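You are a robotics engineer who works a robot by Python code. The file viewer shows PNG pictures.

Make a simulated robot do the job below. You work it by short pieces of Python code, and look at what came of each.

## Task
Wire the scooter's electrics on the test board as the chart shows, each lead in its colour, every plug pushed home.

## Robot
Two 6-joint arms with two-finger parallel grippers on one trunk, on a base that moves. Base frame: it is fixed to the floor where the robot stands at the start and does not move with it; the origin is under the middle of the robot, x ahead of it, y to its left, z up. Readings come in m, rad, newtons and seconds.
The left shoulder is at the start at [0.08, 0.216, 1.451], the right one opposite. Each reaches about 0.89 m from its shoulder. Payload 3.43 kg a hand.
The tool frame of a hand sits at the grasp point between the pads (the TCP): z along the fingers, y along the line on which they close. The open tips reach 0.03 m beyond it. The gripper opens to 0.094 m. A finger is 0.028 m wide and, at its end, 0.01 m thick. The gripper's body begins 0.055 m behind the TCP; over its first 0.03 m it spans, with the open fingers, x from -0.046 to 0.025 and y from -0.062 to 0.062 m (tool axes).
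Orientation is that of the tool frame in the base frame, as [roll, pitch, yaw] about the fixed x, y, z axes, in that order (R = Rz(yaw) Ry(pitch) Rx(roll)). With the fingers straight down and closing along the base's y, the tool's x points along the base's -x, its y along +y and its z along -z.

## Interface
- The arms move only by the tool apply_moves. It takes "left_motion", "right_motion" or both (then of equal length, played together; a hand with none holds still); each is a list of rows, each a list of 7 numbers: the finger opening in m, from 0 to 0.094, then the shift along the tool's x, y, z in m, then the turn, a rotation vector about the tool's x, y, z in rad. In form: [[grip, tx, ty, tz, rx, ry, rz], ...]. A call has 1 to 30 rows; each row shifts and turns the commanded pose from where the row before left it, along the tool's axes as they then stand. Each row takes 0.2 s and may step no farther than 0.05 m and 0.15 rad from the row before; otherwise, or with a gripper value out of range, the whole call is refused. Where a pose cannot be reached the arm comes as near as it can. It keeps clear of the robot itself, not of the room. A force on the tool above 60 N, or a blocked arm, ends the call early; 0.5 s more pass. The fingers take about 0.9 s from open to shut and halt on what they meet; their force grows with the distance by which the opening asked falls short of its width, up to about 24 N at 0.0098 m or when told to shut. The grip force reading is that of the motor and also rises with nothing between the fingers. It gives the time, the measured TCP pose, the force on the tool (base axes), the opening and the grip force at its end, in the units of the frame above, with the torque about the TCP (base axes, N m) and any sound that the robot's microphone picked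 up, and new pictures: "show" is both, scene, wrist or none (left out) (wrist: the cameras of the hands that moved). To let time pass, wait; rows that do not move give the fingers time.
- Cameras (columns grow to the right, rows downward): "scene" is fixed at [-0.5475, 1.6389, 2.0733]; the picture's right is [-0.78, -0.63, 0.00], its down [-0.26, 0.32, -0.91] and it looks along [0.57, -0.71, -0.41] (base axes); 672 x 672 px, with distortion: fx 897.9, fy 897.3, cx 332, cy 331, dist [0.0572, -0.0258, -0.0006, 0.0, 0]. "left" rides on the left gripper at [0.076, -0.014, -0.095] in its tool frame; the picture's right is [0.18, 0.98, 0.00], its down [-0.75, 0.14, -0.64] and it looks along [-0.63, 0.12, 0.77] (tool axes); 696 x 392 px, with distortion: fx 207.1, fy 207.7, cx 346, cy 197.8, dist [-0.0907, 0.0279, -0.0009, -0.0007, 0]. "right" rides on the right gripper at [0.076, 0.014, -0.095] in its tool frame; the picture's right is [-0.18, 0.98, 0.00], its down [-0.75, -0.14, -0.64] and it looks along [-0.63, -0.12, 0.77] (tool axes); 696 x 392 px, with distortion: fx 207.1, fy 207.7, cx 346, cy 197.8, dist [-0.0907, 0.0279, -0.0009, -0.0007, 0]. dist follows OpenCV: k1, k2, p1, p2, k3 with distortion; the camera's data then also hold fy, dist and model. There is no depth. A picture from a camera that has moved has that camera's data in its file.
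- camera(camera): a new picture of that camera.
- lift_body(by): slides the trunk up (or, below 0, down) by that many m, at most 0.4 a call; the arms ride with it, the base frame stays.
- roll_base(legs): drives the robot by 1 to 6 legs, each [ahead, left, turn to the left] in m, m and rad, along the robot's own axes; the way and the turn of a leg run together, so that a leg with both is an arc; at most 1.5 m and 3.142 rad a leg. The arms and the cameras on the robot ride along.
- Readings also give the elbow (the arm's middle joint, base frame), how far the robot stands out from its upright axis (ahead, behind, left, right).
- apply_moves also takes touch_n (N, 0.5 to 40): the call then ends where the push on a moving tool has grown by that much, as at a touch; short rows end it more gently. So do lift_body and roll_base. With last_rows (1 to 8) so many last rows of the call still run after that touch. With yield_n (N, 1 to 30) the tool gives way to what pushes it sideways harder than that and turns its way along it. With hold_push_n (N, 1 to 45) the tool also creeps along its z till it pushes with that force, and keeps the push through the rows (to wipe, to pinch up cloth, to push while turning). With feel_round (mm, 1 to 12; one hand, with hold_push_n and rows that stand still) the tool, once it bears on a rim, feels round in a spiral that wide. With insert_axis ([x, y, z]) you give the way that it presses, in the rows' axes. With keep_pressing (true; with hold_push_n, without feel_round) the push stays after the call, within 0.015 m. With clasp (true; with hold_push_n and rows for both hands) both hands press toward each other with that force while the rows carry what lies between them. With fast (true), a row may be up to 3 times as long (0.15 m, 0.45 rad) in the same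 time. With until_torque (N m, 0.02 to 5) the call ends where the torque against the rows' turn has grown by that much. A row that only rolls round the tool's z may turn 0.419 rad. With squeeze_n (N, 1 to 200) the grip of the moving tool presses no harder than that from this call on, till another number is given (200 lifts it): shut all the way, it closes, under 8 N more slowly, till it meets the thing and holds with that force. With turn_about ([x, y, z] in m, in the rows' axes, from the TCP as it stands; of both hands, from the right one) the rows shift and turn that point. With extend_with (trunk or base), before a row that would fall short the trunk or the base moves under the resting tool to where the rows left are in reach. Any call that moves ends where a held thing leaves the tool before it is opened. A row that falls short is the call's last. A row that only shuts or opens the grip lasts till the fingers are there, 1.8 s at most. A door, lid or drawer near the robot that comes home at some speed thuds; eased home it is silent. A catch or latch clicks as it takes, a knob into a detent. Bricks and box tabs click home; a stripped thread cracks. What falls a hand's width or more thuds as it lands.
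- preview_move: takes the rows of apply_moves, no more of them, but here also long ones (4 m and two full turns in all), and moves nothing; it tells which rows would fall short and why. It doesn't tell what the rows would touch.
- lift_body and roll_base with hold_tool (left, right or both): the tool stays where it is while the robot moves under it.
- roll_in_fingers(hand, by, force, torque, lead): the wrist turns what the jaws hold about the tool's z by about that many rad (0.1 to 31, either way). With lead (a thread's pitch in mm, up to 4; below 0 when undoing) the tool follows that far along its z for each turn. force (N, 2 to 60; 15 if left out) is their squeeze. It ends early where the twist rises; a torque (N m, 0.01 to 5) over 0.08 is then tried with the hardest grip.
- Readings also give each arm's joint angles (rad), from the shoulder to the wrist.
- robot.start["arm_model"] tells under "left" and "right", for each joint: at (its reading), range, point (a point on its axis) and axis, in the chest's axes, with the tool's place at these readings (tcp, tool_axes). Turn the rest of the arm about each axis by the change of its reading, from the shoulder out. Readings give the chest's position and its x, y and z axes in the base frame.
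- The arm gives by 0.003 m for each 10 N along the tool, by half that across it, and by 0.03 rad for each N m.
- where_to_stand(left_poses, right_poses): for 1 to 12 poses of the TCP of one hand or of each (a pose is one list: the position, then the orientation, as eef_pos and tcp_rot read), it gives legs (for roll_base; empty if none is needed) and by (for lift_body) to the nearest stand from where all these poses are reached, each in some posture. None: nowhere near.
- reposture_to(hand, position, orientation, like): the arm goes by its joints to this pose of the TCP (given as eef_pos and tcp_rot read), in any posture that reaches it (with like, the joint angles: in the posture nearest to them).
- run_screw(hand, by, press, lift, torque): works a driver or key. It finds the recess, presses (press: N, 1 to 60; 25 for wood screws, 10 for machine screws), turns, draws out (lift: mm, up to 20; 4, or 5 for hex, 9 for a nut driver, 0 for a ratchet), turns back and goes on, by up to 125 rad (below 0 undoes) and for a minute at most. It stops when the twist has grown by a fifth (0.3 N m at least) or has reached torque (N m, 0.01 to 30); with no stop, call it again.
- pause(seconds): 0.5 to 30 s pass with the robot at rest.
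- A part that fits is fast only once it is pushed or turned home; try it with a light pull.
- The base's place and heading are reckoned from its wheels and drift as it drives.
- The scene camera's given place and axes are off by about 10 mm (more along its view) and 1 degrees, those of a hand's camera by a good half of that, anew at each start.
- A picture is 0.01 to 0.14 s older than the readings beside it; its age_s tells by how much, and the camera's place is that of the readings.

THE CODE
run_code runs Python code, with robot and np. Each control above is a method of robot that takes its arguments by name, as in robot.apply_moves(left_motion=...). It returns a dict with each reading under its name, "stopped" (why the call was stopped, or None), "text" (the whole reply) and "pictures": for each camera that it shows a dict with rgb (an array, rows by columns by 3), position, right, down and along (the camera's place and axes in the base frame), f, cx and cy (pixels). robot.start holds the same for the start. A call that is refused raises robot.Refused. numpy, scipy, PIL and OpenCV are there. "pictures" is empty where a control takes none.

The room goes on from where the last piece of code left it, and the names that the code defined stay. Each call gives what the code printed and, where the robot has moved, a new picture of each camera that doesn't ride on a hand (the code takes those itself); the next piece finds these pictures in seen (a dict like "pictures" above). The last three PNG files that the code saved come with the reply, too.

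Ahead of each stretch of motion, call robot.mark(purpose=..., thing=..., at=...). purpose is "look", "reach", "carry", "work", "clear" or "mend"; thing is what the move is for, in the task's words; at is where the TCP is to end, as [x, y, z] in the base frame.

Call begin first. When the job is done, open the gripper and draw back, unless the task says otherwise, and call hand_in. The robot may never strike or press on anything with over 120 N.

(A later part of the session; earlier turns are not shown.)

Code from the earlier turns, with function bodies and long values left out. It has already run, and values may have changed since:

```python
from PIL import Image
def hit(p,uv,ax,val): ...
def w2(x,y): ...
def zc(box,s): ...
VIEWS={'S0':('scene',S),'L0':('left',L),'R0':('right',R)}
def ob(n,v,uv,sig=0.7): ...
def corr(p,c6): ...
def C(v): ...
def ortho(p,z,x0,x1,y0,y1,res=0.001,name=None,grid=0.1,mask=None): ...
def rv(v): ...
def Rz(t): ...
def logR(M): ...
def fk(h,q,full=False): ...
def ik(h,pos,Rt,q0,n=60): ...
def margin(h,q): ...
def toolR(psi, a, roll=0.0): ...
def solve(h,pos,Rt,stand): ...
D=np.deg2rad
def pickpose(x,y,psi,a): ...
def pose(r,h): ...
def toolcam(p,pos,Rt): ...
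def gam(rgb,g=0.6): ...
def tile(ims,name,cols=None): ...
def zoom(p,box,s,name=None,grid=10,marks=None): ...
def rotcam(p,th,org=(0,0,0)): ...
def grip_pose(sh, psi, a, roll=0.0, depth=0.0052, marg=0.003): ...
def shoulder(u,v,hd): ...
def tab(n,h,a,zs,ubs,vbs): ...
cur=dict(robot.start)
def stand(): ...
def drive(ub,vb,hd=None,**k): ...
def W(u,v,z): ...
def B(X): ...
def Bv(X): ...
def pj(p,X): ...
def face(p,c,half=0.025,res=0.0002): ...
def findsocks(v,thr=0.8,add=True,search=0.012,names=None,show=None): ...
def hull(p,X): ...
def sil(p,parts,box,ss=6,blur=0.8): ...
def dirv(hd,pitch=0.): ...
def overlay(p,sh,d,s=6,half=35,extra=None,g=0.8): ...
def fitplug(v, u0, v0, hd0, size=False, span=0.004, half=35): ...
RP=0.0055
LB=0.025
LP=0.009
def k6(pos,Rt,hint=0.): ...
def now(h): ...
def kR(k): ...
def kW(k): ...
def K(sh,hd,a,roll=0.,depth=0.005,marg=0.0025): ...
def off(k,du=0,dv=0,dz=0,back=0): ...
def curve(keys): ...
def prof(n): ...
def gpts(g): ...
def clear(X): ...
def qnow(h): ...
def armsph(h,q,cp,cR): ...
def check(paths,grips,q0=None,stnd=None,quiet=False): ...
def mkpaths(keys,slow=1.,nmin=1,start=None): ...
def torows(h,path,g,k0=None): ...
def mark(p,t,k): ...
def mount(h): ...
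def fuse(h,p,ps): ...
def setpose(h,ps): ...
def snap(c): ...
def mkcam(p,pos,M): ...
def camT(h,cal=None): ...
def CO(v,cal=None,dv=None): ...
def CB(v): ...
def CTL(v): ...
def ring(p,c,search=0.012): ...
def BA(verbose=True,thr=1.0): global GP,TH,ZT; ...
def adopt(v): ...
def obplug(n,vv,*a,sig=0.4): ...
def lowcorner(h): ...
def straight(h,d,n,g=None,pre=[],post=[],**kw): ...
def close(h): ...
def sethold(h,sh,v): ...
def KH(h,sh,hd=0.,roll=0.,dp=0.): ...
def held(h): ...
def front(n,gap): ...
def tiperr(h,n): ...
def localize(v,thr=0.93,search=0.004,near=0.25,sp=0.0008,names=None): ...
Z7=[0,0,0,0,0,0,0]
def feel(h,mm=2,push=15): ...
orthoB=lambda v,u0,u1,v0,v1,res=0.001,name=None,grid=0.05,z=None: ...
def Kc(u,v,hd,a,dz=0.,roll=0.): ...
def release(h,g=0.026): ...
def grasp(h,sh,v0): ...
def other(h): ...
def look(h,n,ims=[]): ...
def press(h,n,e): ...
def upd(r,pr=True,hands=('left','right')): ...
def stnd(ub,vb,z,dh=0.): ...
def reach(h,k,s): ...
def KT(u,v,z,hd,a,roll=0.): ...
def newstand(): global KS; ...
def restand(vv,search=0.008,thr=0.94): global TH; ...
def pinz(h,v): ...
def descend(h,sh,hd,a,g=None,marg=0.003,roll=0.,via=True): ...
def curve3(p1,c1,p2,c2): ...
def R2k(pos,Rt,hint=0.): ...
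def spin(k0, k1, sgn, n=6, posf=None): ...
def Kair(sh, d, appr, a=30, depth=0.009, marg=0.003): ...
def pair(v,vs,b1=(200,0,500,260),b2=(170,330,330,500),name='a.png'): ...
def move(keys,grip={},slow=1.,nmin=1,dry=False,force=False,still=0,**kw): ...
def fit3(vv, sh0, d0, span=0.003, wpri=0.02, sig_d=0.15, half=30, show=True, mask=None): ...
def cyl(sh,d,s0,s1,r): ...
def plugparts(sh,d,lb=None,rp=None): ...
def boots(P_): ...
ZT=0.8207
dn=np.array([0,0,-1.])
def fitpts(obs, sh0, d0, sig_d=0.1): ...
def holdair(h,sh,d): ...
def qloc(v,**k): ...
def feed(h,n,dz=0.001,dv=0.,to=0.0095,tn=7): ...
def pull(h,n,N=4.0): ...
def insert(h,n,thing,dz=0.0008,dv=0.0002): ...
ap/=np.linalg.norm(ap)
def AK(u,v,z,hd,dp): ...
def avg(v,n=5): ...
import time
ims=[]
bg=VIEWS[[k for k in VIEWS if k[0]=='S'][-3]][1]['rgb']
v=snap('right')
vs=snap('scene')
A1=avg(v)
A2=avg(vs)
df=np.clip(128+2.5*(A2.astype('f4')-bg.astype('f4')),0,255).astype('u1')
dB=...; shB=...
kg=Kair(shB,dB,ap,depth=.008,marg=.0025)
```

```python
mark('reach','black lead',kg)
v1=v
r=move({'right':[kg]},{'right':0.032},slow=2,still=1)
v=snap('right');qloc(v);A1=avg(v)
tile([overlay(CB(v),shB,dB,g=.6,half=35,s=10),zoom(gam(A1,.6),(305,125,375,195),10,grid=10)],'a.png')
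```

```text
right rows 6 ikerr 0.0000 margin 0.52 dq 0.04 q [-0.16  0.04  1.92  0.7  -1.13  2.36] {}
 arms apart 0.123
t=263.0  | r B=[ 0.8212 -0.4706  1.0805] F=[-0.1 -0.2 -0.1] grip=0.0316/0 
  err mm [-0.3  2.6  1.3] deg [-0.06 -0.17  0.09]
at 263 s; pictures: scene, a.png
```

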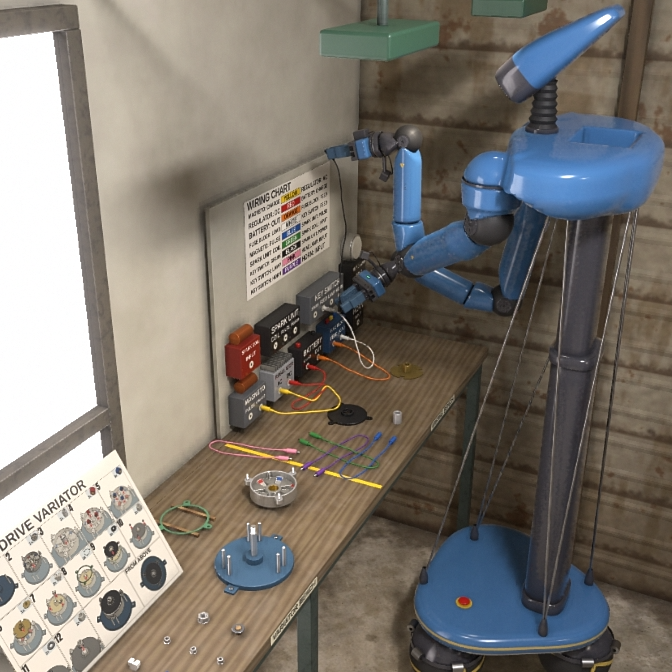

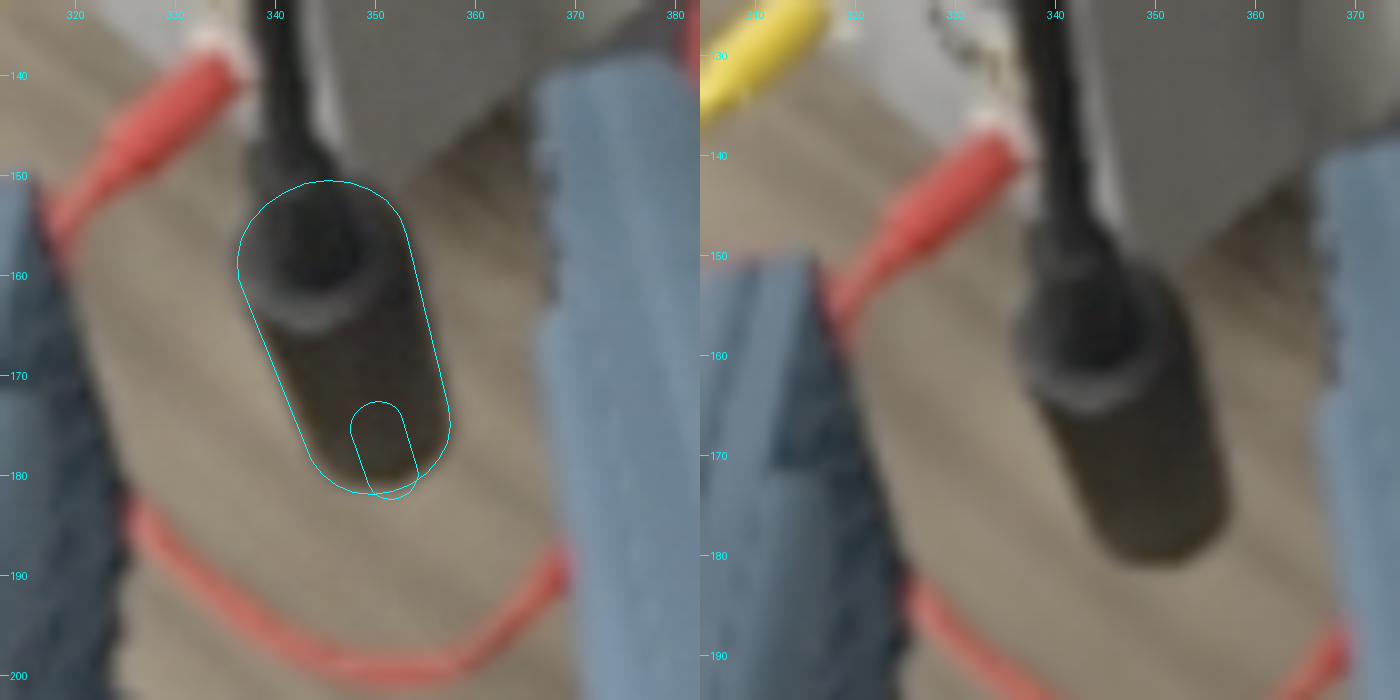

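```python
shB,dB=fitpts([(v1,-LB,(331.8,75),.5),(v1,0,(338.9,99),.5),(v,-LB,(344.4,157.6),.4),(v,0,(350.2,174.8),.4)],shB,dB)
holdair('right',shB,dB);close('right')
v=snap('right');overlay(CB(v),*held('right'),g=.6,half=35,s=10).save('a.png')
k0=now('right');k1=KH('right',front('ks_spark',0.03)+np.array([0,0,.012]));k2=KH('right',front('ks_spark',0.008))
kr=spin(k0,k1,-1,5,lambda t:k0[:3]+(k1[:3]-k0[:3])*t+np.array([-.015,0,.035])*np.sin(np.pi*t))+[k2]
kl=[AK(.875,-.38,1.36,0,32),AK(.865,-.29,1.2,0,14),AK(.87,-.265,1.08,0,3)]
print(np.round(kr,3));P_=move({'left':kl,'right':kr},dry=True);boots(P_)
```

```text
sh [ 0.8385 -0.4534  1.0498] d [ 0.038 -0.014 -0.999] res [-0.2  0.3  0.  -0.3  0.1 -0.1 -0.1  0.2  0.1  0.1]
in tool [-0.0141  0.0014  0.0358] [-0.8743  0.0068  0.4853] 29.03027090139277
t=264.0  | r B=[ 0.8212 -0.4712  1.0807] F=[0.4 0.4 0. ] grip=0.0105/24 
[[ 0.819 -0.47   1.096 -1.995 -0.854  0.458]
 [ 0.82  -0.469  1.103 -1.496 -0.406  0.721]
 [ 0.827 -0.468  1.098 -0.843  0.149  0.674]
 [ 0.84  -0.467  1.08  -0.36   0.458  0.375]
 [ 0.855 -0.466  1.055  0.     0.507  0.   ]
 [ 0.877 -0.466  1.043  0.     0.507  0.   ]]
left rows 22 ikerr 0.0000 margin 0.14 dq 0.05 q [-0.07  0.2   2.07 -0.04 -1.7   0.06] {}
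right rows 22 ikerr 0.0000 margin 0.38 dq 0.12 q [-0.45  0.37  1.62 -0.21 -1.53  0.4 ] {}
 arms apart 0.090
boots apart [0.4  0.38 0.36 0.33 0.31 0.29 0.27 0.26 0.24 0.23 0.22 0.22 0.21 0.21 0.21 0.21 0.21 0.21 0.21 0.21 0.21 0.21]
at 264 s; pictures: scene, a.png
```

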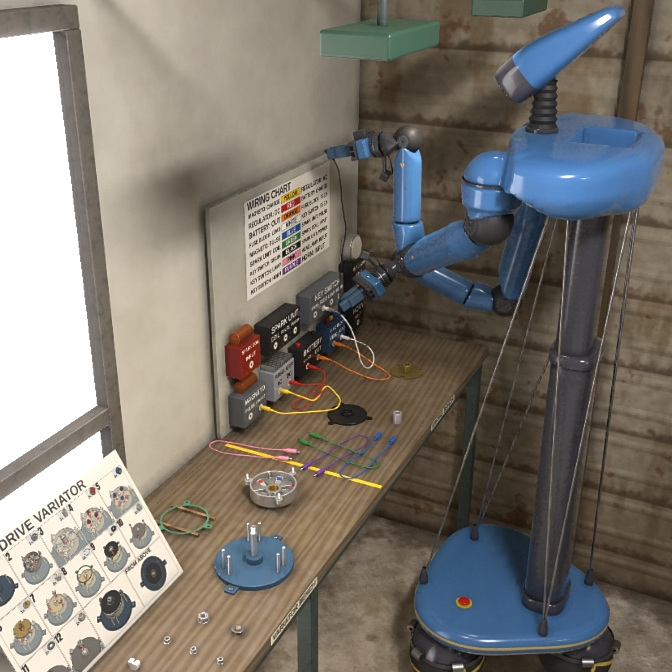

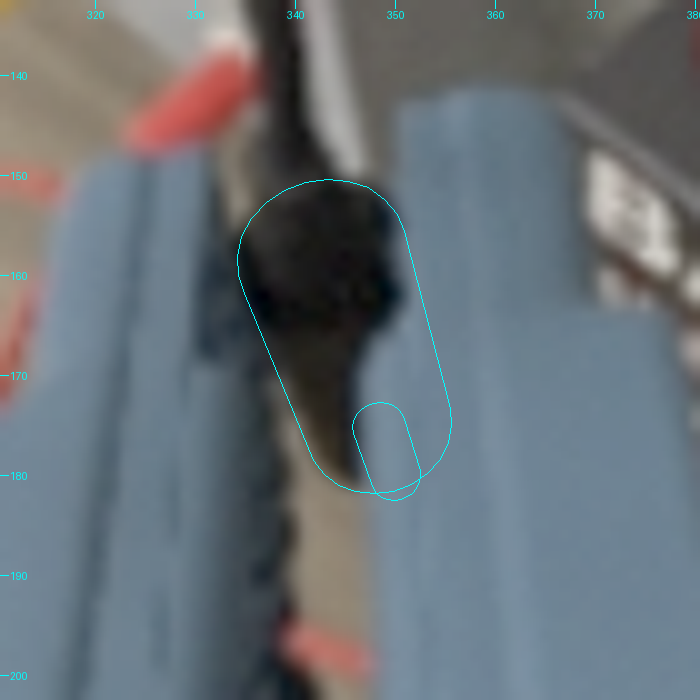

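```python
mark('carry','black lead',k2)
r=move({'left':kl,'right':kr},still=1)
v=look('right','ks_spark')
```

```text
left rows 22 ikerr 0.0000 margin 0.14 dq 0.05 q [-0.07  0.2   2.07 -0.04 -1.7   0.06] {}
right rows 22 ikerr 0.0000 margin 0.38 dq 0.12 q [-0.45  0.37  1.62 -0.21 -1.53  0.4 ] {}
 arms apart 0.090
t=269.2  | l B=[ 0.8359 -0.2653  1.1075] F=[-0.5  0.   0.6] grip=0.0105/24 | r B=[ 0.8763 -0.4671  1.0427] F=[-0.1 -0.8 -0.3] grip=0.0107/24 
  err mm [-2.4 -0.3  1.9] deg [ 0.1   0.02 -0.17]
  err mm [-1.  -1.4  0.2] deg [-0.14 -0.1  -0.23]
R158 su_pulse [ 0.9 -0.9] 0.96; su_power [ 0.5 -0.9] 0.96; ks_lamp [-1.5 -1.1] 0.96; ks_horn [-2.3 -1.3] 0.96; lamp_in [-4.1 -1.3] 0.96; horn_in [-3.3 -2.7] 0.95
  local [1.3 0.4 0.4] cost 1.6
  pin tip minus socket (mm) [-7.1 -0.6 -0.7] dir [ 1.    -0.002 -0.001]
at 269 s; pictures: scene, a.png
```

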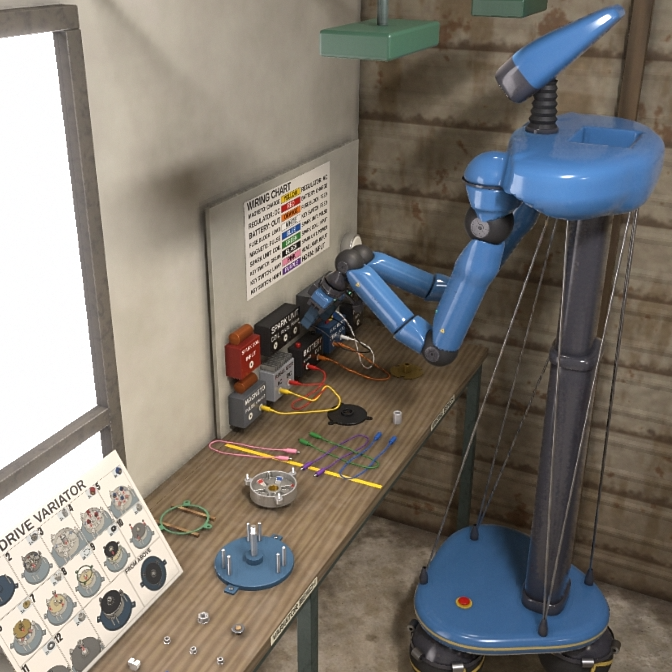

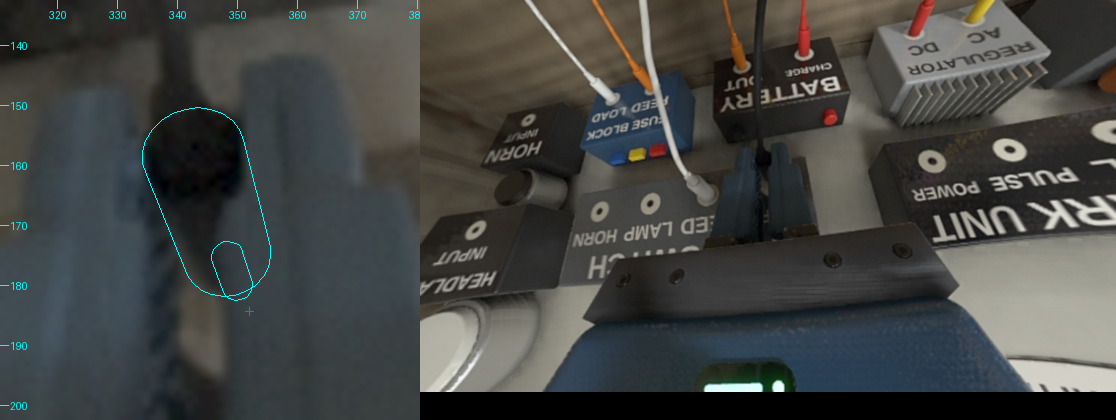

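```python
ok=insert('right','ks_spark','black lead');print(ok)
```

```text
pin tip minus socket (mm) [-7.1 -0.6 -0.7] dir [ 1.    -0.002 -0.001]
t=272.0 stopped in row 11 (right hand): the force on the tool changed by as much as was asked; the | r B=[ 0.8879 -0.4659  1.0436] F=[-0.6 -0.2 -0.6] grip=0.0107/24 
  pin tip minus socket (mm) [ 3.1 -0.   0.9] dir [ 1.    -0.001 -0.005]
t=273.9  | r B=[ 0.8943 -0.4658  1.044 ] F=[-16.5   0.6   0.4] grip=0.0107/24 ['heard: snap']
  pin tip minus socket (mm) [ 8.4 -0.1  0.7] dir [ 1.     0.001 -0.017]
  travel past the catch 5.3 mm
t=274.9  | r B=[ 0.8927 -0.4651  1.0442] F=[ 4.2 -0.1 -0.2] grip=0.0107/24 
  pin tip minus socket (mm) [8.4 0.  0.8] dir [ 1.    -0.001 -0.   ]
  HOLDS
R162 su_pulse [ 0.1 -0.1] 0.97; su_power [-0.1 -0.1] 0.96; ks_lamp [0.1 0.1] 0.97; ks_horn [-0.1 -0.1] 0.96; lamp_in [-0.1  0.3] 0.97; horn_in [-0.1 -0.1] 0.95
  local [0.  0.1 0. ] cost 0.4
  pin tip minus socket (mm) [8.4 0.  0.9] dir [ 1.    -0.001 -0.   ]
True
at 275 s; pictures: scene, a.png
```

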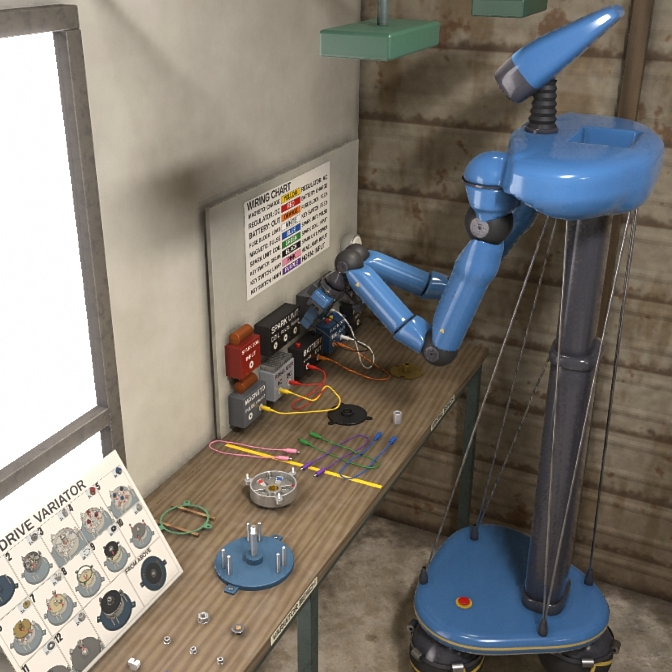

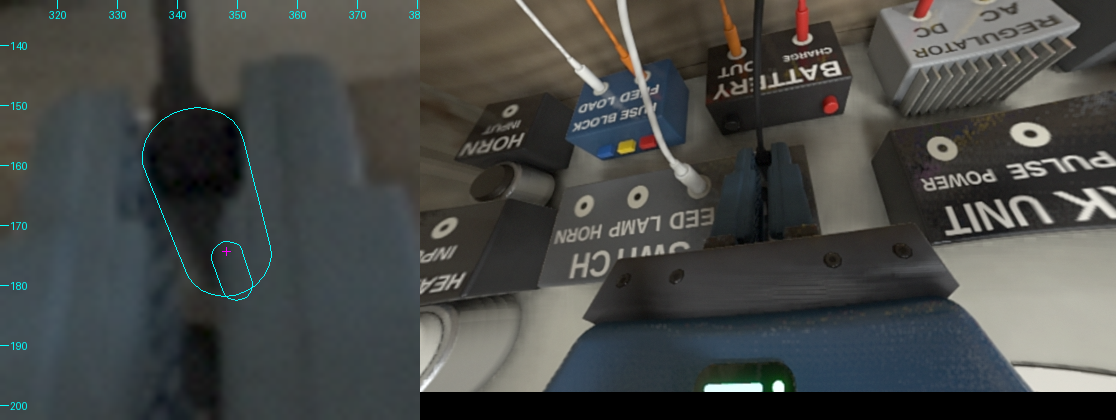

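```python
for nm,(u,v_,hd) in dict(pk1=(0.773,-0.030,191),pk2=(.775,.004,180)).items():
  sh=np.array([u,v_,ZT+RP])+dirv(D(hd))*LB/2
  for a in(20,25):
    print(nm,'a',a)
    for ub in(.28,.33):
      for vb in(-.45,-.4,-.3,-.2):
        print('  ub',ub,'vb',vb,[reach('left',K(sh,hd,a,marg=.005),stnd(ub,vb,z)) for z in(1.3,1.35,1.4,1.45,1.5)])
for vb in(-.3,-.25,-.2,-.15):
    S=stnd(.28,vb,1.45);o=[]
    for nm,(u,v_,hd) in dict(Bin=(.602,-.2,-90),G1=(.764,-.085,-13),G2=(.755,-.128,-12),Pin=(.707,.017,77)).items():
        sh=np.array([u,v_,ZT+RP])+dirv(D(hd))*LB/2;o+=[nm,reach('left',K(sh,hd,30),S),reach('right',K(sh,hd,30),S)]
    print(vb,o)
```

```text
pk1 a 20
  ub 0.28 vb -0.45 [' -- ', '0.03', '0.09', '0.07', ' -- ']
  ub 0.28 vb -0.4 [' -- ', ' -- ', '0.00', ' -- ', ' -- ']
  ub 0.28 vb -0.3 [' -- ', ' -- ', ' -- ', ' -- ', ' -- ']
  ub 0.28 vb -0.2 [' -- ', ' -- ', '0.10', '0.11', '0.09']
  ub 0.33 vb -0.45 [' -- ', ' -- ', '0.10', '0.13', '0.10']
  ub 0.33 vb -0.4 [' -- ', ' -- ', '0.05', '0.03', '0.02']
  ub 0.33 vb -0.3 [' -- ', ' -- ', ' -- ', ' -- ', ' -- ']
  ub 0.33 vb -0.2 [' -- ', ' -- ', '0.02', '0.12', '0.11']
pk1 a 25
  ub 0.28 vb -0.45 [' -- ', '0.02', '0.08', ' -- ', ' -- ']
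  ub 0.28 vb -0.4 [' -- ', ' -- ', '0.00', ' -- ', ' -- ']
  ub 0.28 vb -0.3 [' -- ', ' -- ', ' -- ', ' -- ', ' -- ']
  ub 0.28 vb -0.2 [' -- ', ' -- ', '0.08', '0.10', ' -- ']
  ub 0.33 vb -0.45 [' -- ', ' -- ', '0.08', '0.11', ' -- ']
  ub 0.33 vb -0.4 [' -- ', ' -- ', '0.03', '0.03', '0.01']
  ub 0.33 vb -0.3 [' -- ', ' -- ', ' -- ', ' -- ', ' -- ']
  ub 0.33 vb -0.2 [' -- ', ' -- ', ' -- ', '0.12', '0.09']
pk2 a 20
  ub 0.28 vb -0.45 [' -- ', '0.09', '0.28', ' -- ', ' -- ']
  ub 0.28 vb -0.4 [' -- ', '0.03', '0.20', '0.20', ' -- ']
  ub 0.28 vb -0.3 [' -- ', ' -- ', '0.04', '0.03', '0.01']
  ub 0.28 vb -0.2 [' -- ', ' -- ', ' -- ', ' -- ', ' -- ']
  ub 0.33 vb -0.45 [' -- ', ' -- ', '0.15', '0.34', '0.28']
  ub 0.33 vb -0.4 [' -- ', ' -- ', '0.10', '0.26', '0.23']
  ub 0.33 vb -0.3 [' -- ', ' -- ', '0.03', '0.06', '0.05']
  ub 0.33 vb -0.2 [' -- ', ' -- ', ' -- ', ' -- ', ' -- ']
pk2 a 25
  ub 0.28 vb -0.45 [' -- ', '0.09', '0.28', ' -- ', ' -- ']
  ub 0.28 vb -0.4 [' -- ', '0.01', '0.20', ' -- ', ' -- ']
  ub 0.28 vb -0.3 [' -- ', ' -- ', '0.04', '0.02', ' -- ']
  ub 0.28 vb -0.2 [' -- ', ' -- ', ' -- ', ' -- ', ' -- ']
  ub 0.33 vb -0.45 [' -- ', ' -- ', '0.14', '0.31', ' -- ']
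  ub 0.33 vb -0.4 [' -- ', ' -- ', '0.07', '0.24', '0.18']
  ub 0.33 vb -0.3 [' -- ', ' -- ', ' -- ', '0.05', '0.03']
  ub 0.33 vb -0.2 [' -- ', ' -- ', ' -- ', ' -- ', ' -- ']
-0.3 ['Bin', '0.50', '0.22', 'G1', '0.88', '0.23', 'G2', '0.86', '0.81', 'Pin', '0.57', '0.56']
-0.25 ['Bin', '0.60', '0.15', 'G1', '0.88', '0.80', 'G2', '0.88', '0.79', 'Pin', '0.50', '0.89']
-0.2 ['Bin', '0.68', '0.11', 'G1', '0.90', '0.80', 'G2', '0.92', '0.78', 'Pin', '0.43', '1.01']
-0.15 ['Bin', '0.75', '0.11', 'G1', '0.94', '0.79', 'G2', '0.98', '0.79', 'Pin', '0.37', '0.94']
at 275 s; pictures: none, as the robot has not moved
```

```python
k0=now('right');kb=off(k0,back=0.03,du=-0.004);kw=KT(0.81,-0.56,1.105,10,33)
mark('clear','black lead',kw);release('right',0.026)
k2=KH('left',front('su_power',0.008));kl=[KH('left',front('su_power',0.025)+np.array([0,.025,.02]),0,0,1),k2]
mark('carry','black lead',k2)
r=move({'left':kl,'right':[kb,kw]},slow=1.6,still=1)
v=look('left','su_power')
```

```text
t=276.1  | r B=[ 0.8926 -0.465   1.0442] F=[-0.3 -0.  -0.3] grip=0.0260/0 
left rows 8 ikerr 0.0000 margin 0.33 dq 0.05 q [-0.23  0.27  1.77 -0.12 -1.53  0.21] {}
right rows 8 ikerr 0.0000 margin 0.30 dq 0.11 q [-0.25  0.16  2.12 -0.04 -1.7   0.05] {('fing', 'upbox'): (0.0108, 0)}
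 arms apart 0.064
t=278.1  | l B=[ 0.8745 -0.3382  1.0451] F=[0.1 0.8 0.2] grip=0.0105/24 | r B=[ 0.8082 -0.5599  1.1044] F=[0.  0.2 0.3] grip=0.0260/0 
  err mm [-2.3 -0.3 -0.2] deg [ 0.2   0.27 -0.23]
  err mm [-1.8  0.1 -0.6] deg [-0.11 -0.28  0.08]
L163 coil_in [ 0.3 -0.5] 0.96; su_coil [ 0.5 -0.5] 0.97; su_pulse [ 0.7 -0.3] 0.96; mag_pulse [ 0.1 -0.3] 0.95
  local [ 0.  -0.5  0.3] cost 0.6
  pin tip minus socket (mm) [-9.7  0.2  0.1] dir [1.    0.004 0.005]
at 278 s; pictures: scene, a.png
```

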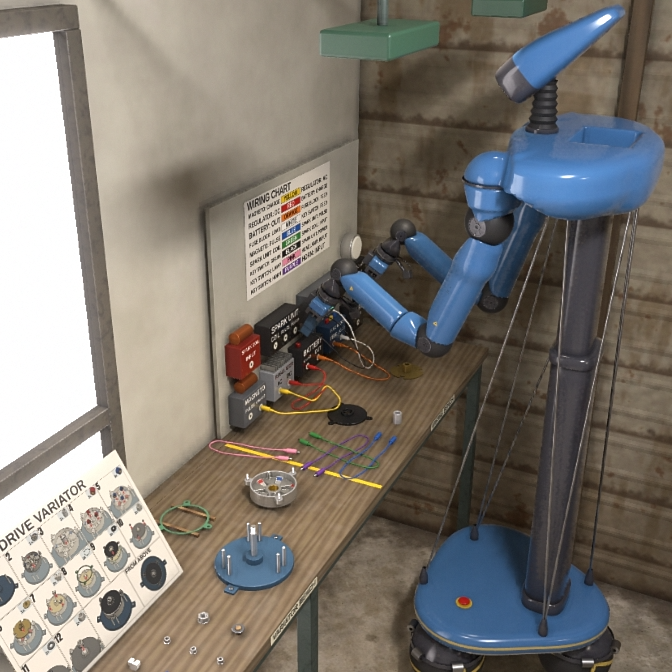

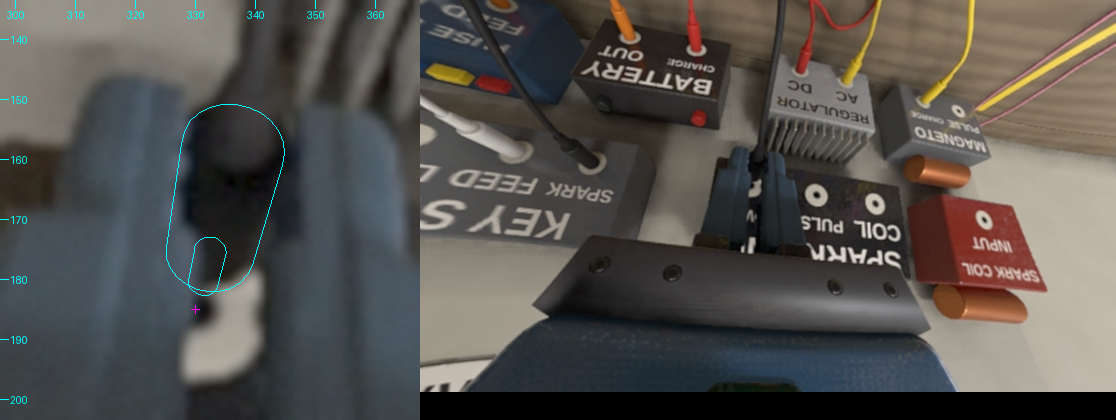

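```python
ok=insert('left','su_power','black lead');print(ok)
```

```text
pin tip minus socket (mm) [-9.7  0.2  0.1] dir [1.    0.004 0.005]
t=280.9 stopped in row 11 (left hand): the force on the tool changed by as much as was asked; the  | l B=[ 0.8892 -0.3379  1.0454] F=[-2.  -0.5 -0.6] grip=0.0108/24 
  pin tip minus socket (mm) [4.3 0.  0.3] dir [ 1.     0.002 -0.006]
t=282.6  | l B=[ 0.8955 -0.3376  1.0474] F=[-15.    0.6  -0.4] grip=0.0108/24 ['heard: snap']
  pin tip minus socket (mm) [ 9.9 -0.1  0.3] dir [ 1.     0.003 -0.015]
  travel past the catch 5.7 mm
t=283.7  | l B=[ 0.8951 -0.3375  1.047 ] F=[ 1.1  0.9 -1.5] grip=0.0108/24 
  pin tip minus socket (mm) [10.3  0.3  0.2] dir [1.    0.003 0.001]
  NOT SURE
L167 coil_in [-0.7 -0.1] 0.96; su_coil [-0.1 -0.1] 0.97; su_pulse [ 0.1 -0.1] 0.97; mag_pulse [-0.9  0.5] 0.95
  local [-0.1 -0.1  0.2] cost 0.1
  pin tip minus socket (mm) [10.2  0.2  0.4] dir [1.    0.004 0.001]
False
at 284 s; pictures: scene, a.png
```

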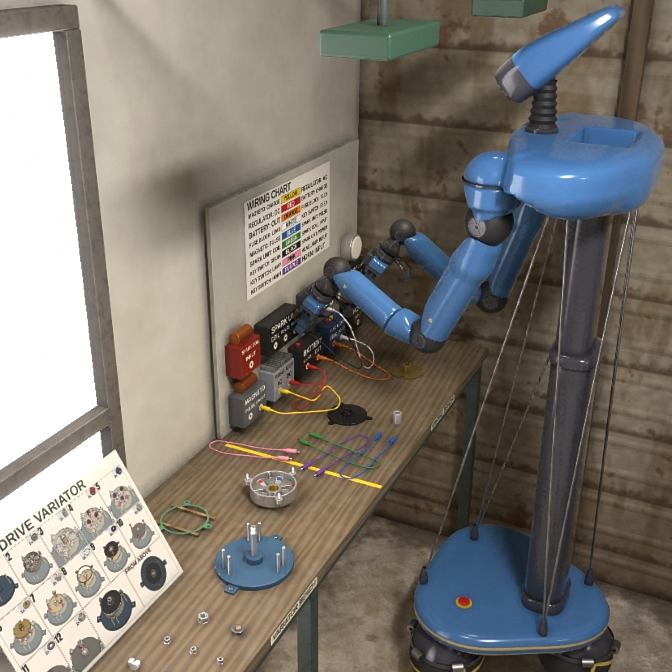

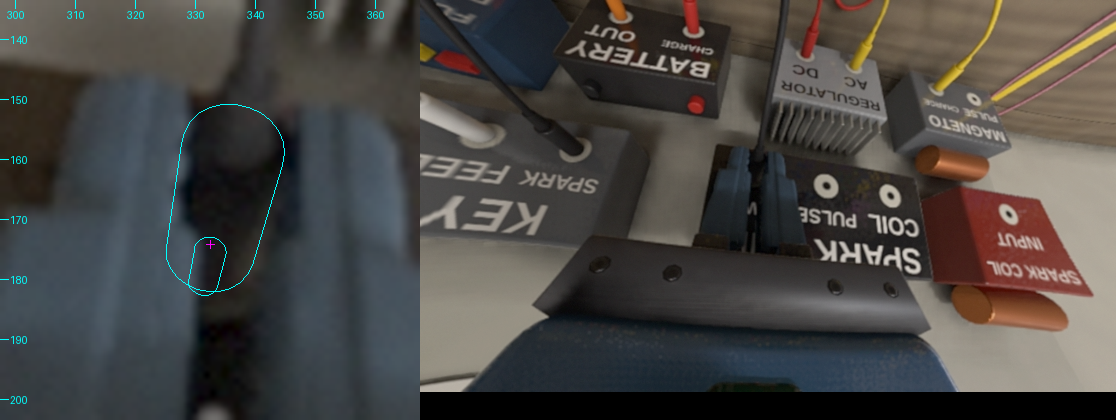

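```python
Fm=Bv(cur['left_mean force']);print(Fm)
def pull(h,n,N=4.0):
    u0=held(h)[0][0];F=Bv(cur[h+'_contact_force']);d=np.array([(F[0]-N)/1850,F[1]/4000*.7,0])
    r=straight(h,d,3 if abs(d[0])>.004 else 1,post=[Z7]*3);v=snap(h);qloc(v);e=tiperr(h,n);Fm=Bv(r[h+'_mean force']);print('  mean pull',Fm.round(1))
    ok=Fm[0]>2.0 and u0-held(h)[0][0]<0.0018;print('  HOLDS' if ok else '  NOT SURE');return ok
if Fm[0]<2.2: pull('left','su_power',3.8)
```

```text
[ 0.5919  0.2829 -1.57  ]
t=284.6  | l B=[ 0.8949 -0.3376  1.0466] F=[ 5.8  1.  -1.6] grip=0.0108/24 
  pin tip minus socket (mm) [9.9 0.  0.7] dir [1.    0.003 0.007]
  mean pull [ 5.7  0.7 -1.7]
  HOLDS
at 285 s; pictures: scene
```

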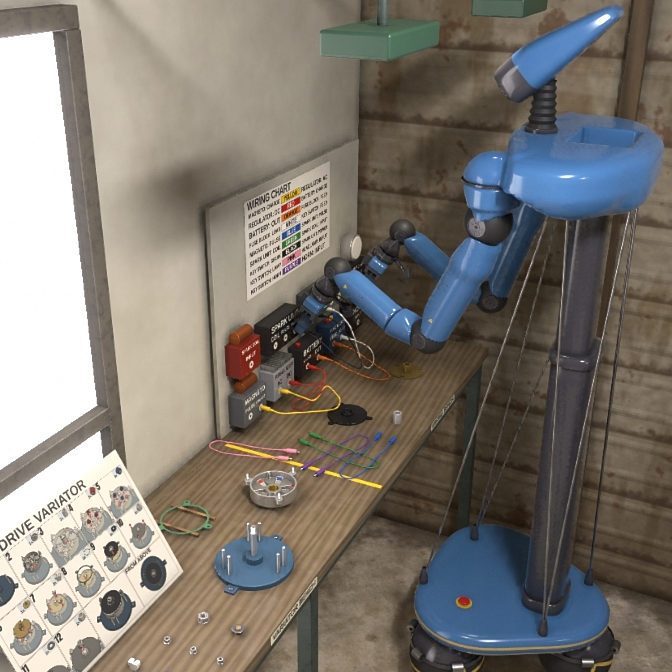

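```python
k0=now('left');kb=off(k0,back=0.03,du=-0.004);kw=KT(0.815,-0.345,1.105,-8,31)
mark('clear','black lead',kw);release('left',0.026)
r=move({'left':[kb,kw]},slow=1.2)
vl=snap('left');vr=snap('right');qloc(vl);qloc(vr)
zoom(gam(VIEWS[vl][1]['rgb'],.8),(0,0,696,392),2,'a.png',grid=0)
mark('reach','blue lead',off(kw,dv=0.25))
c=B(cur['chest position']);print(c)
drive(0.28,-0.2);newstand()
vl=snap('left');vr=snap('right');restand([vl,vr],search=0.016,thr=0.93)
vl=snap('left');vr=snap('right');restand([vl,vr],search=0.005,thr=0.93)
print(B(cur['chest position']),now('left'),now('right'))
zoom(gam(VIEWS[vl][1]['rgb'],.8),(0,0,696,392),2,'b.png',grid=0)
```

```text
t=286.4  | l B=[ 0.8938 -0.3377  1.0448] F=[-0.  -0.6 -1. ] grip=0.0260/0 
left rows 4 ikerr 0.0000 margin 0.27 dq 0.13 q [-0.25  0.18  2.1  -0.06 -1.74  0.09] {('fing', 'upbox'): (0.0135, 0)}
 arms apart 0.110
t=287.8  | l B=[ 0.8132 -0.3441  1.1066] F=[-0.5  0.   0.5] grip=0.0260/0 
  err mm [-1.8  0.9  1.6] deg [-0.26 -0.29 -0.18]
[ 0.2737 -0.4516  1.4512]
leg [0.0052 0.2544] 0.006852761125971607
t=290.2  | l B=[ 0.8166 -0.0864  1.106 ] F=[ 0.6 -0.6  0.2] grip=0.0260/0 | r B=[ 0.8141 -0.3011  1.1033] F=[ 0.4 -0.5  0.5] grip=0.0260/0 
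[0.3215, -0.146, 0.213] [0.3262, -0.1406, 1.4508]
L171 coil_in [ 0.1 -1.3] 0.96; su_coil [-0.3 -1.5] 0.96; su_pulse [-0.7 -1.5] 0.95; mag_pulse [-0.1 -1.3] 0.95
R172 coil_in [ 2.7 -0.1] 0.96; su_coil [ 2.5 -0.5] 0.96; su_pulse [ 2.3 -0.5] 0.96; ks_lamp [ 1.7 -0.9] 0.96; ks_horn [ 1.5 -1.1] 0.96; mag_pulse [ 2.7 -0.3] 0.95
restand [-0.0004 -0.0009  0.0012] cost 4.2 10
L173 coil_in [-1.1 -0.9] 0.97; su_coil [-0.9 -1.1] 0.96; su_pulse [-1.1 -1.1] 0.95; mag_pulse [-1.1 -0.5] 0.96
R174 coil_in [0.9 0.1] 0.97; su_coil [ 1.1 -0.1] 0.97; su_pulse [ 1.1 -0.1] 0.96; ks_lamp [ 1.5 -0.5] 0.97; ks_horn [ 1.5 -0.7] 0.96; mag_pulse [1.1 0.5] 0.95
restand [-0.0002  0.      0.0002] cost 4.2 10
[ 0.2804 -0.1976  1.4508] [ 0.8179 -0.0875  1.1053 -0.1339  0.5356 -0.0033] [ 0.8145 -0.3022  1.1038  0.1801  0.5697  0.0006]
at 290 s; pictures: scene, a.png, b.png
```

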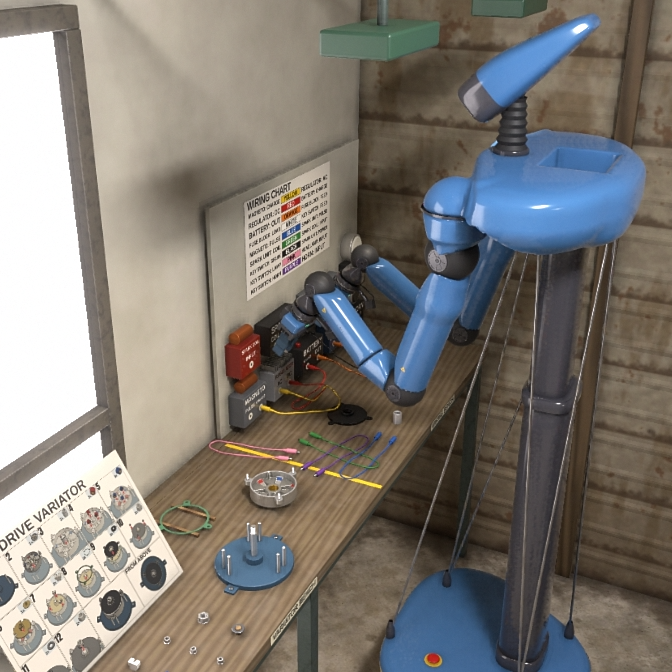

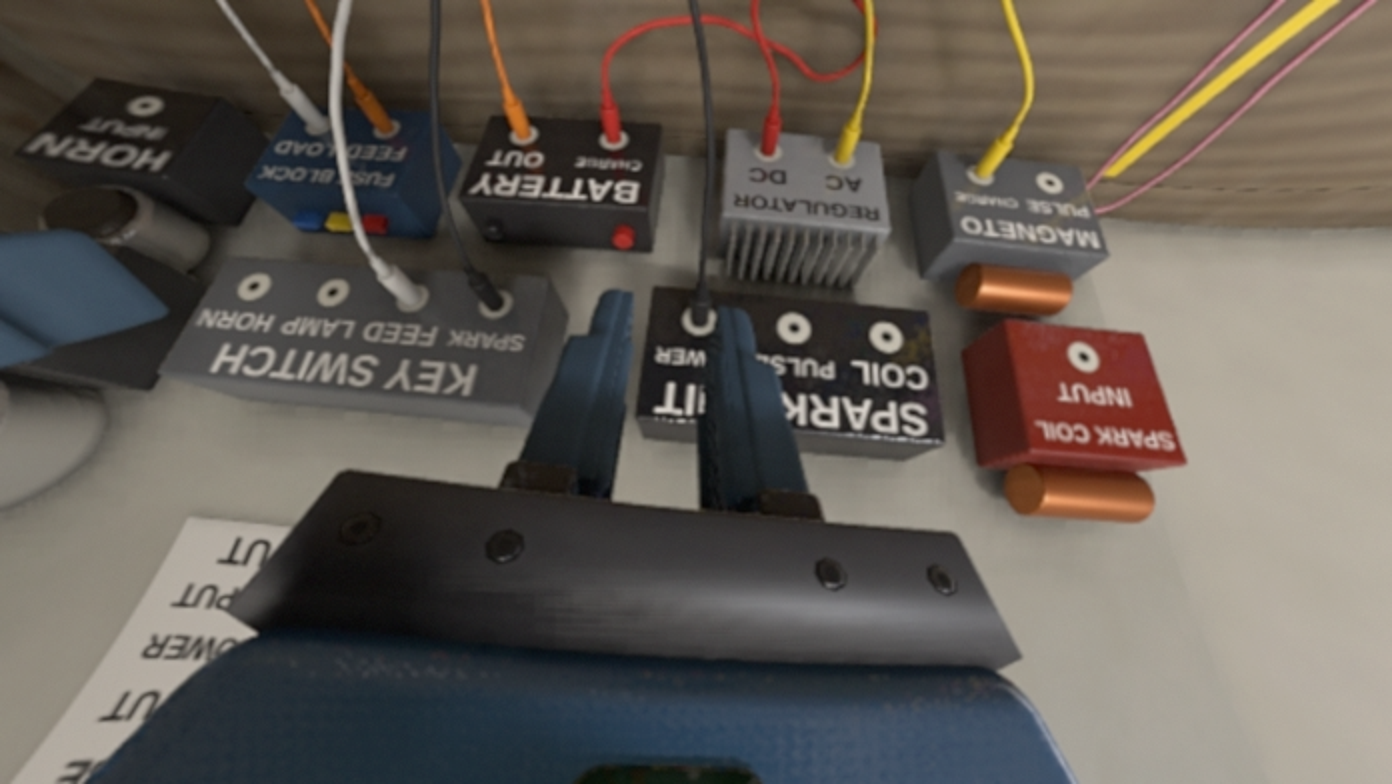

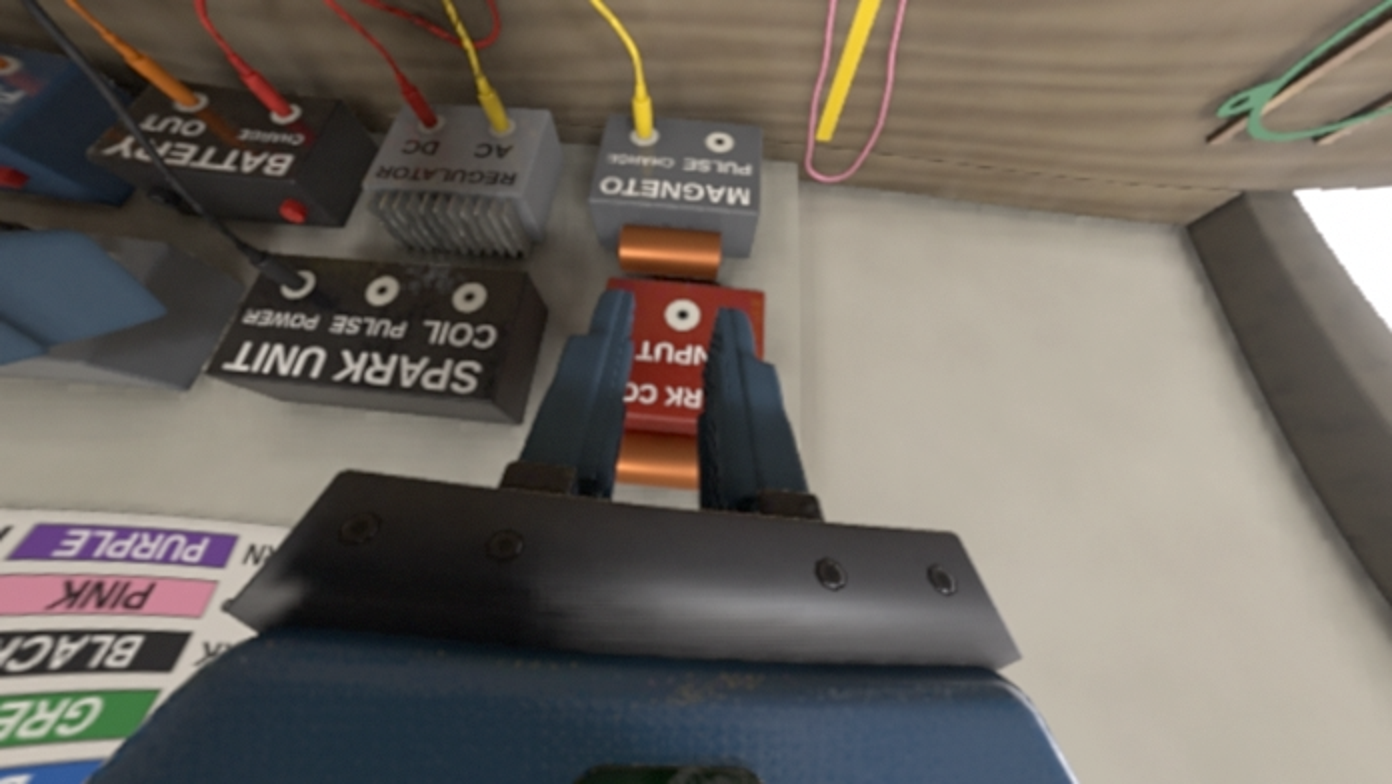

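```python
def hover(h,u,v_,hd,a,via,thing,g=0.026,other={},roll=0.,**kw):
    sh=np.array([u,v_,ZT+RP])+dirv(D(hd))*LB/2;kh=off(K(sh,hd,a,roll),dz=0.028,back=0.012)
    mark('reach',thing,K(sh,hd,a,roll))
    move({h:via+[kh],**other},{h:g},still=1,**kw)
    v=snap(h);s1,h1,im=fitplug(v,u,v_,hd,half=42)
    T=Image.new('RGB',(420+1392,784));T.paste(im,(0,0));T.paste(zoom(gam(VIEWS[v][1]['rgb'],.8),(0,0,696,392),2,grid=0),(420,0));T.save('a.png')
    return s1,np.degrees(h1),v
s1,h1,v=hover('left',0.602,-0.200,-90,30,[KT(0.69,-0.12,1.0,-52,30)],'blue lead')
```

```text
left rows 13 ikerr 0.0000 margin 0.27 dq 0.13 q [-0.37 -0.27  1.89  0.49 -1.44 -1.23] {}
 arms apart 0.111
t=294.0  | l B=[ 0.6032 -0.1769  0.8947] F=[-0.3 -0.4 -0.7] grip=0.0260/0 
  err mm [1.2 0.4 2.4] deg [0.22 0.08 0.08]
L175 centre [ 0.6027 -0.1989] hd -90.0 sh [ 0.6027 -0.2114  0.8262] cost 0.042 []
at 294 s; pictures: scene, a.png
```

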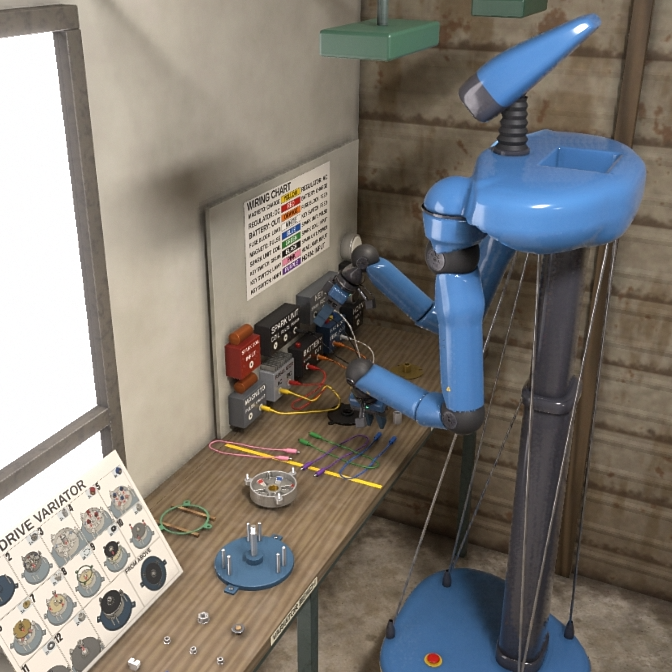

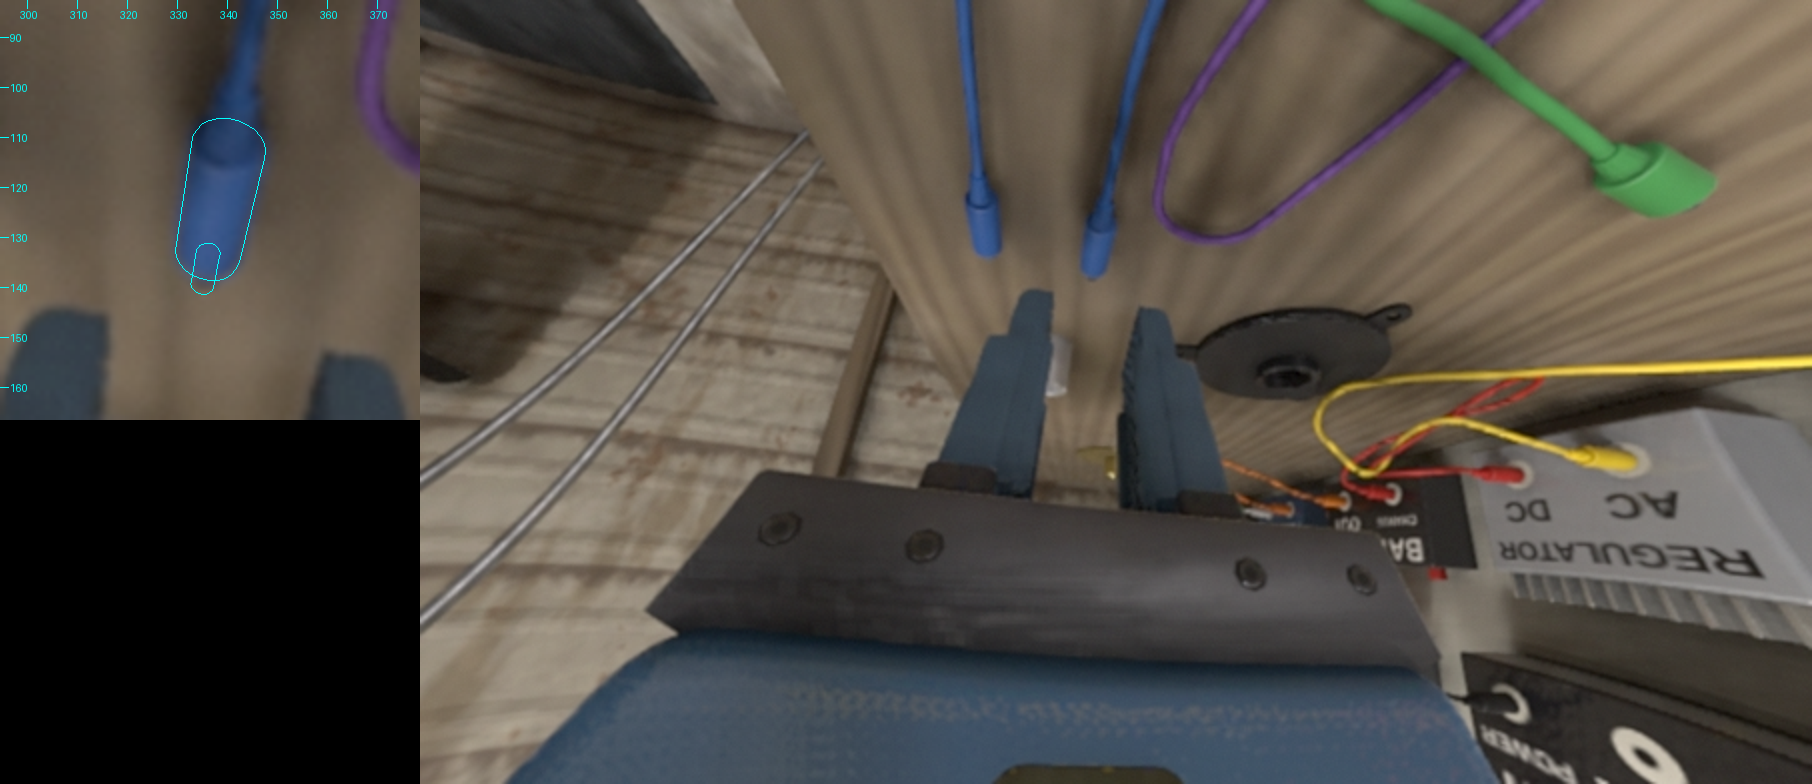

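```python
print([hit(CB(v),p,2,ZT+.002).round(4) for p in((369.5,98),(372,110),(381,117))])
v0=descend('left',s1,-90,30,g=0.020)
```

```text
[array([ 0.6206, -0.1719,  0.8227]), array([ 0.6253, -0.1822,  0.8227]), array([ 0.6338, -0.1874,  0.8227])]
left rows 3 ikerr 0.0000 margin 0.60 dq 0.06 q [-0.37 -0.25  1.75  0.5  -1.33 -1.28] {('fing', 'table'): (0.002, 2)}
 arms apart 0.190
t=295.2  | l B=[ 0.6021 -0.1814  0.8568] F=[ 0.7 -0.1  0.3] grip=0.0199/0 
  err mm [-0.6  0.3  1.4] deg [0.19 0.08 0.03]
t=296.8 stopped in row 5 (left hand): the force on the tool changed by as much as was asked; the c | l B=[ 0.6011 -0.181   0.8531] F=[-0.8 -1.3  0.7] grip=0.0199/0 
 low corner [ 0.6019 -0.1843  0.82  ]
L176 centre [ 0.6023 -0.1998] hd -90.5 sh [ 0.6022 -0.2123  0.8262] cost 0.105 []
  refit minus plan (mm) [-0.5 -0.9  0. ]
at 297 s; pictures: scene, a.png
```

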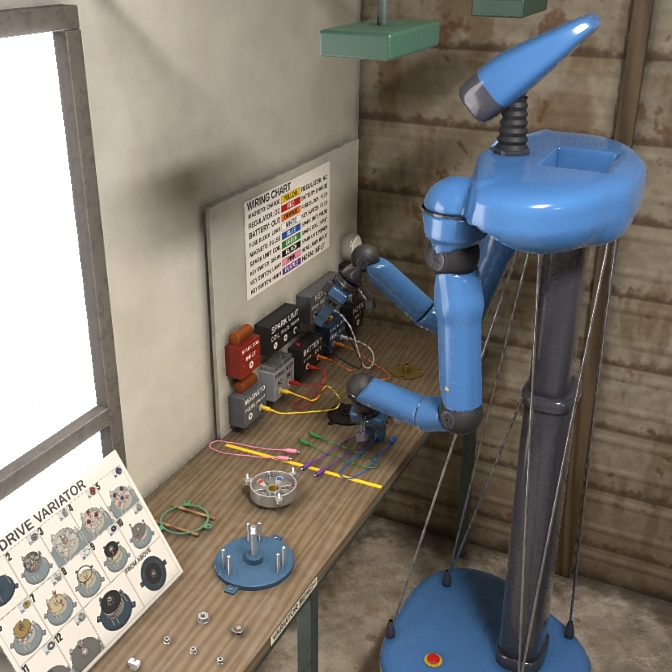

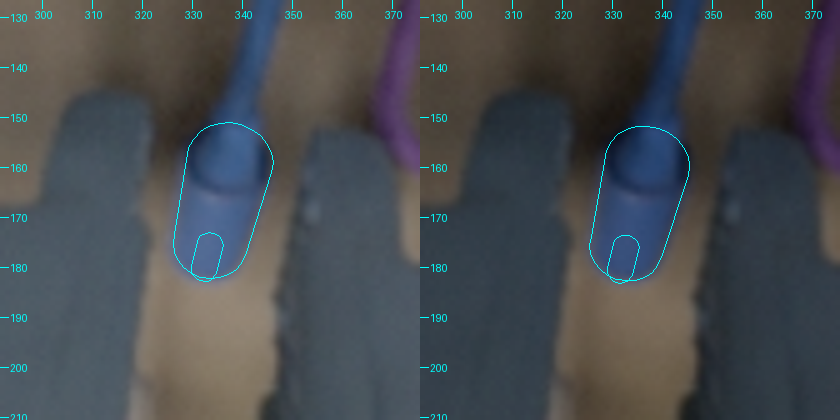

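```python
im=grasp('left',np.array([0.6023,-0.2120,s1[2]]),v0);im.save('a.png')
kl=[AK(.604,-.20,.875,-90,0),AK(.62,-.08,.97,-75,0),AK(.62,.15,1.03,-55,2),AK(.605,.39,1.09,-40,8)]
P_=move({'left':kl},dry=True)
vb=B(cur['chest position'])[1];zA,vA=1.52,vb
kl2=[AK(.62,.38,1.22,-35,22),AK(.66,.36,1.36,-28,36),AK(.80,.27,1.46,-15,46),AK(.885,.05,1.505,-4,50),AK(.885,vA,zA,0,45)]
P2=mkpaths({'left':kl2},start={'left':kl[-1]});print(check({'left':P_['left']+P2['left']},{'left':.011}))
```

```text
t=297.7  | l B=[ 0.6014 -0.1808  0.8531] F=[0.5 0.1 0.8] grip=0.0106/24 
shoulder in tool [-0.0132  0.0003  0.0391] tilt [30.0519 -0.0598]
 front corner behind shoulder by 0.0043
left rows 19 ikerr 0.1097 margin 0.00 dq 0.16 q [ 1.32  0.49  1.62  0.8  -2.01 -1.55] {}
 arms apart 0.187
PREVIEW left hand would fall short: row 9, 10, 11, 12, 13, 14, 15, 16, 17, 18, 19 (row 9: joint 5 at its end (1 is at the shoulder); short by 0.029 m and 0.035 rad; no clear posture reaches the last pose from here; it does with the base -0.2 m ahead and 0.0 to the left; it does with the tool turned by [0.436, 0.192, 0.227] rad about the base axes; with extend_with the robot looks for a place from which the rows are in reach)
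left rows 45 ikerr 0.1097 margin 0.00 dq 0.17 q [-0.65  0.9   2.19 -0.64 -1.79  0.03] {}
 arms apart 0.070
(np.False_, {'left': array([-0.6461,  0.8988,  2.1934, -0.637 , -1.7922,  0.0303]), 'right': array([-0.255,  0.154,  2.124, -0.042, -1.709,  0.059])})
at 298 s; pictures: scene, a.png
```

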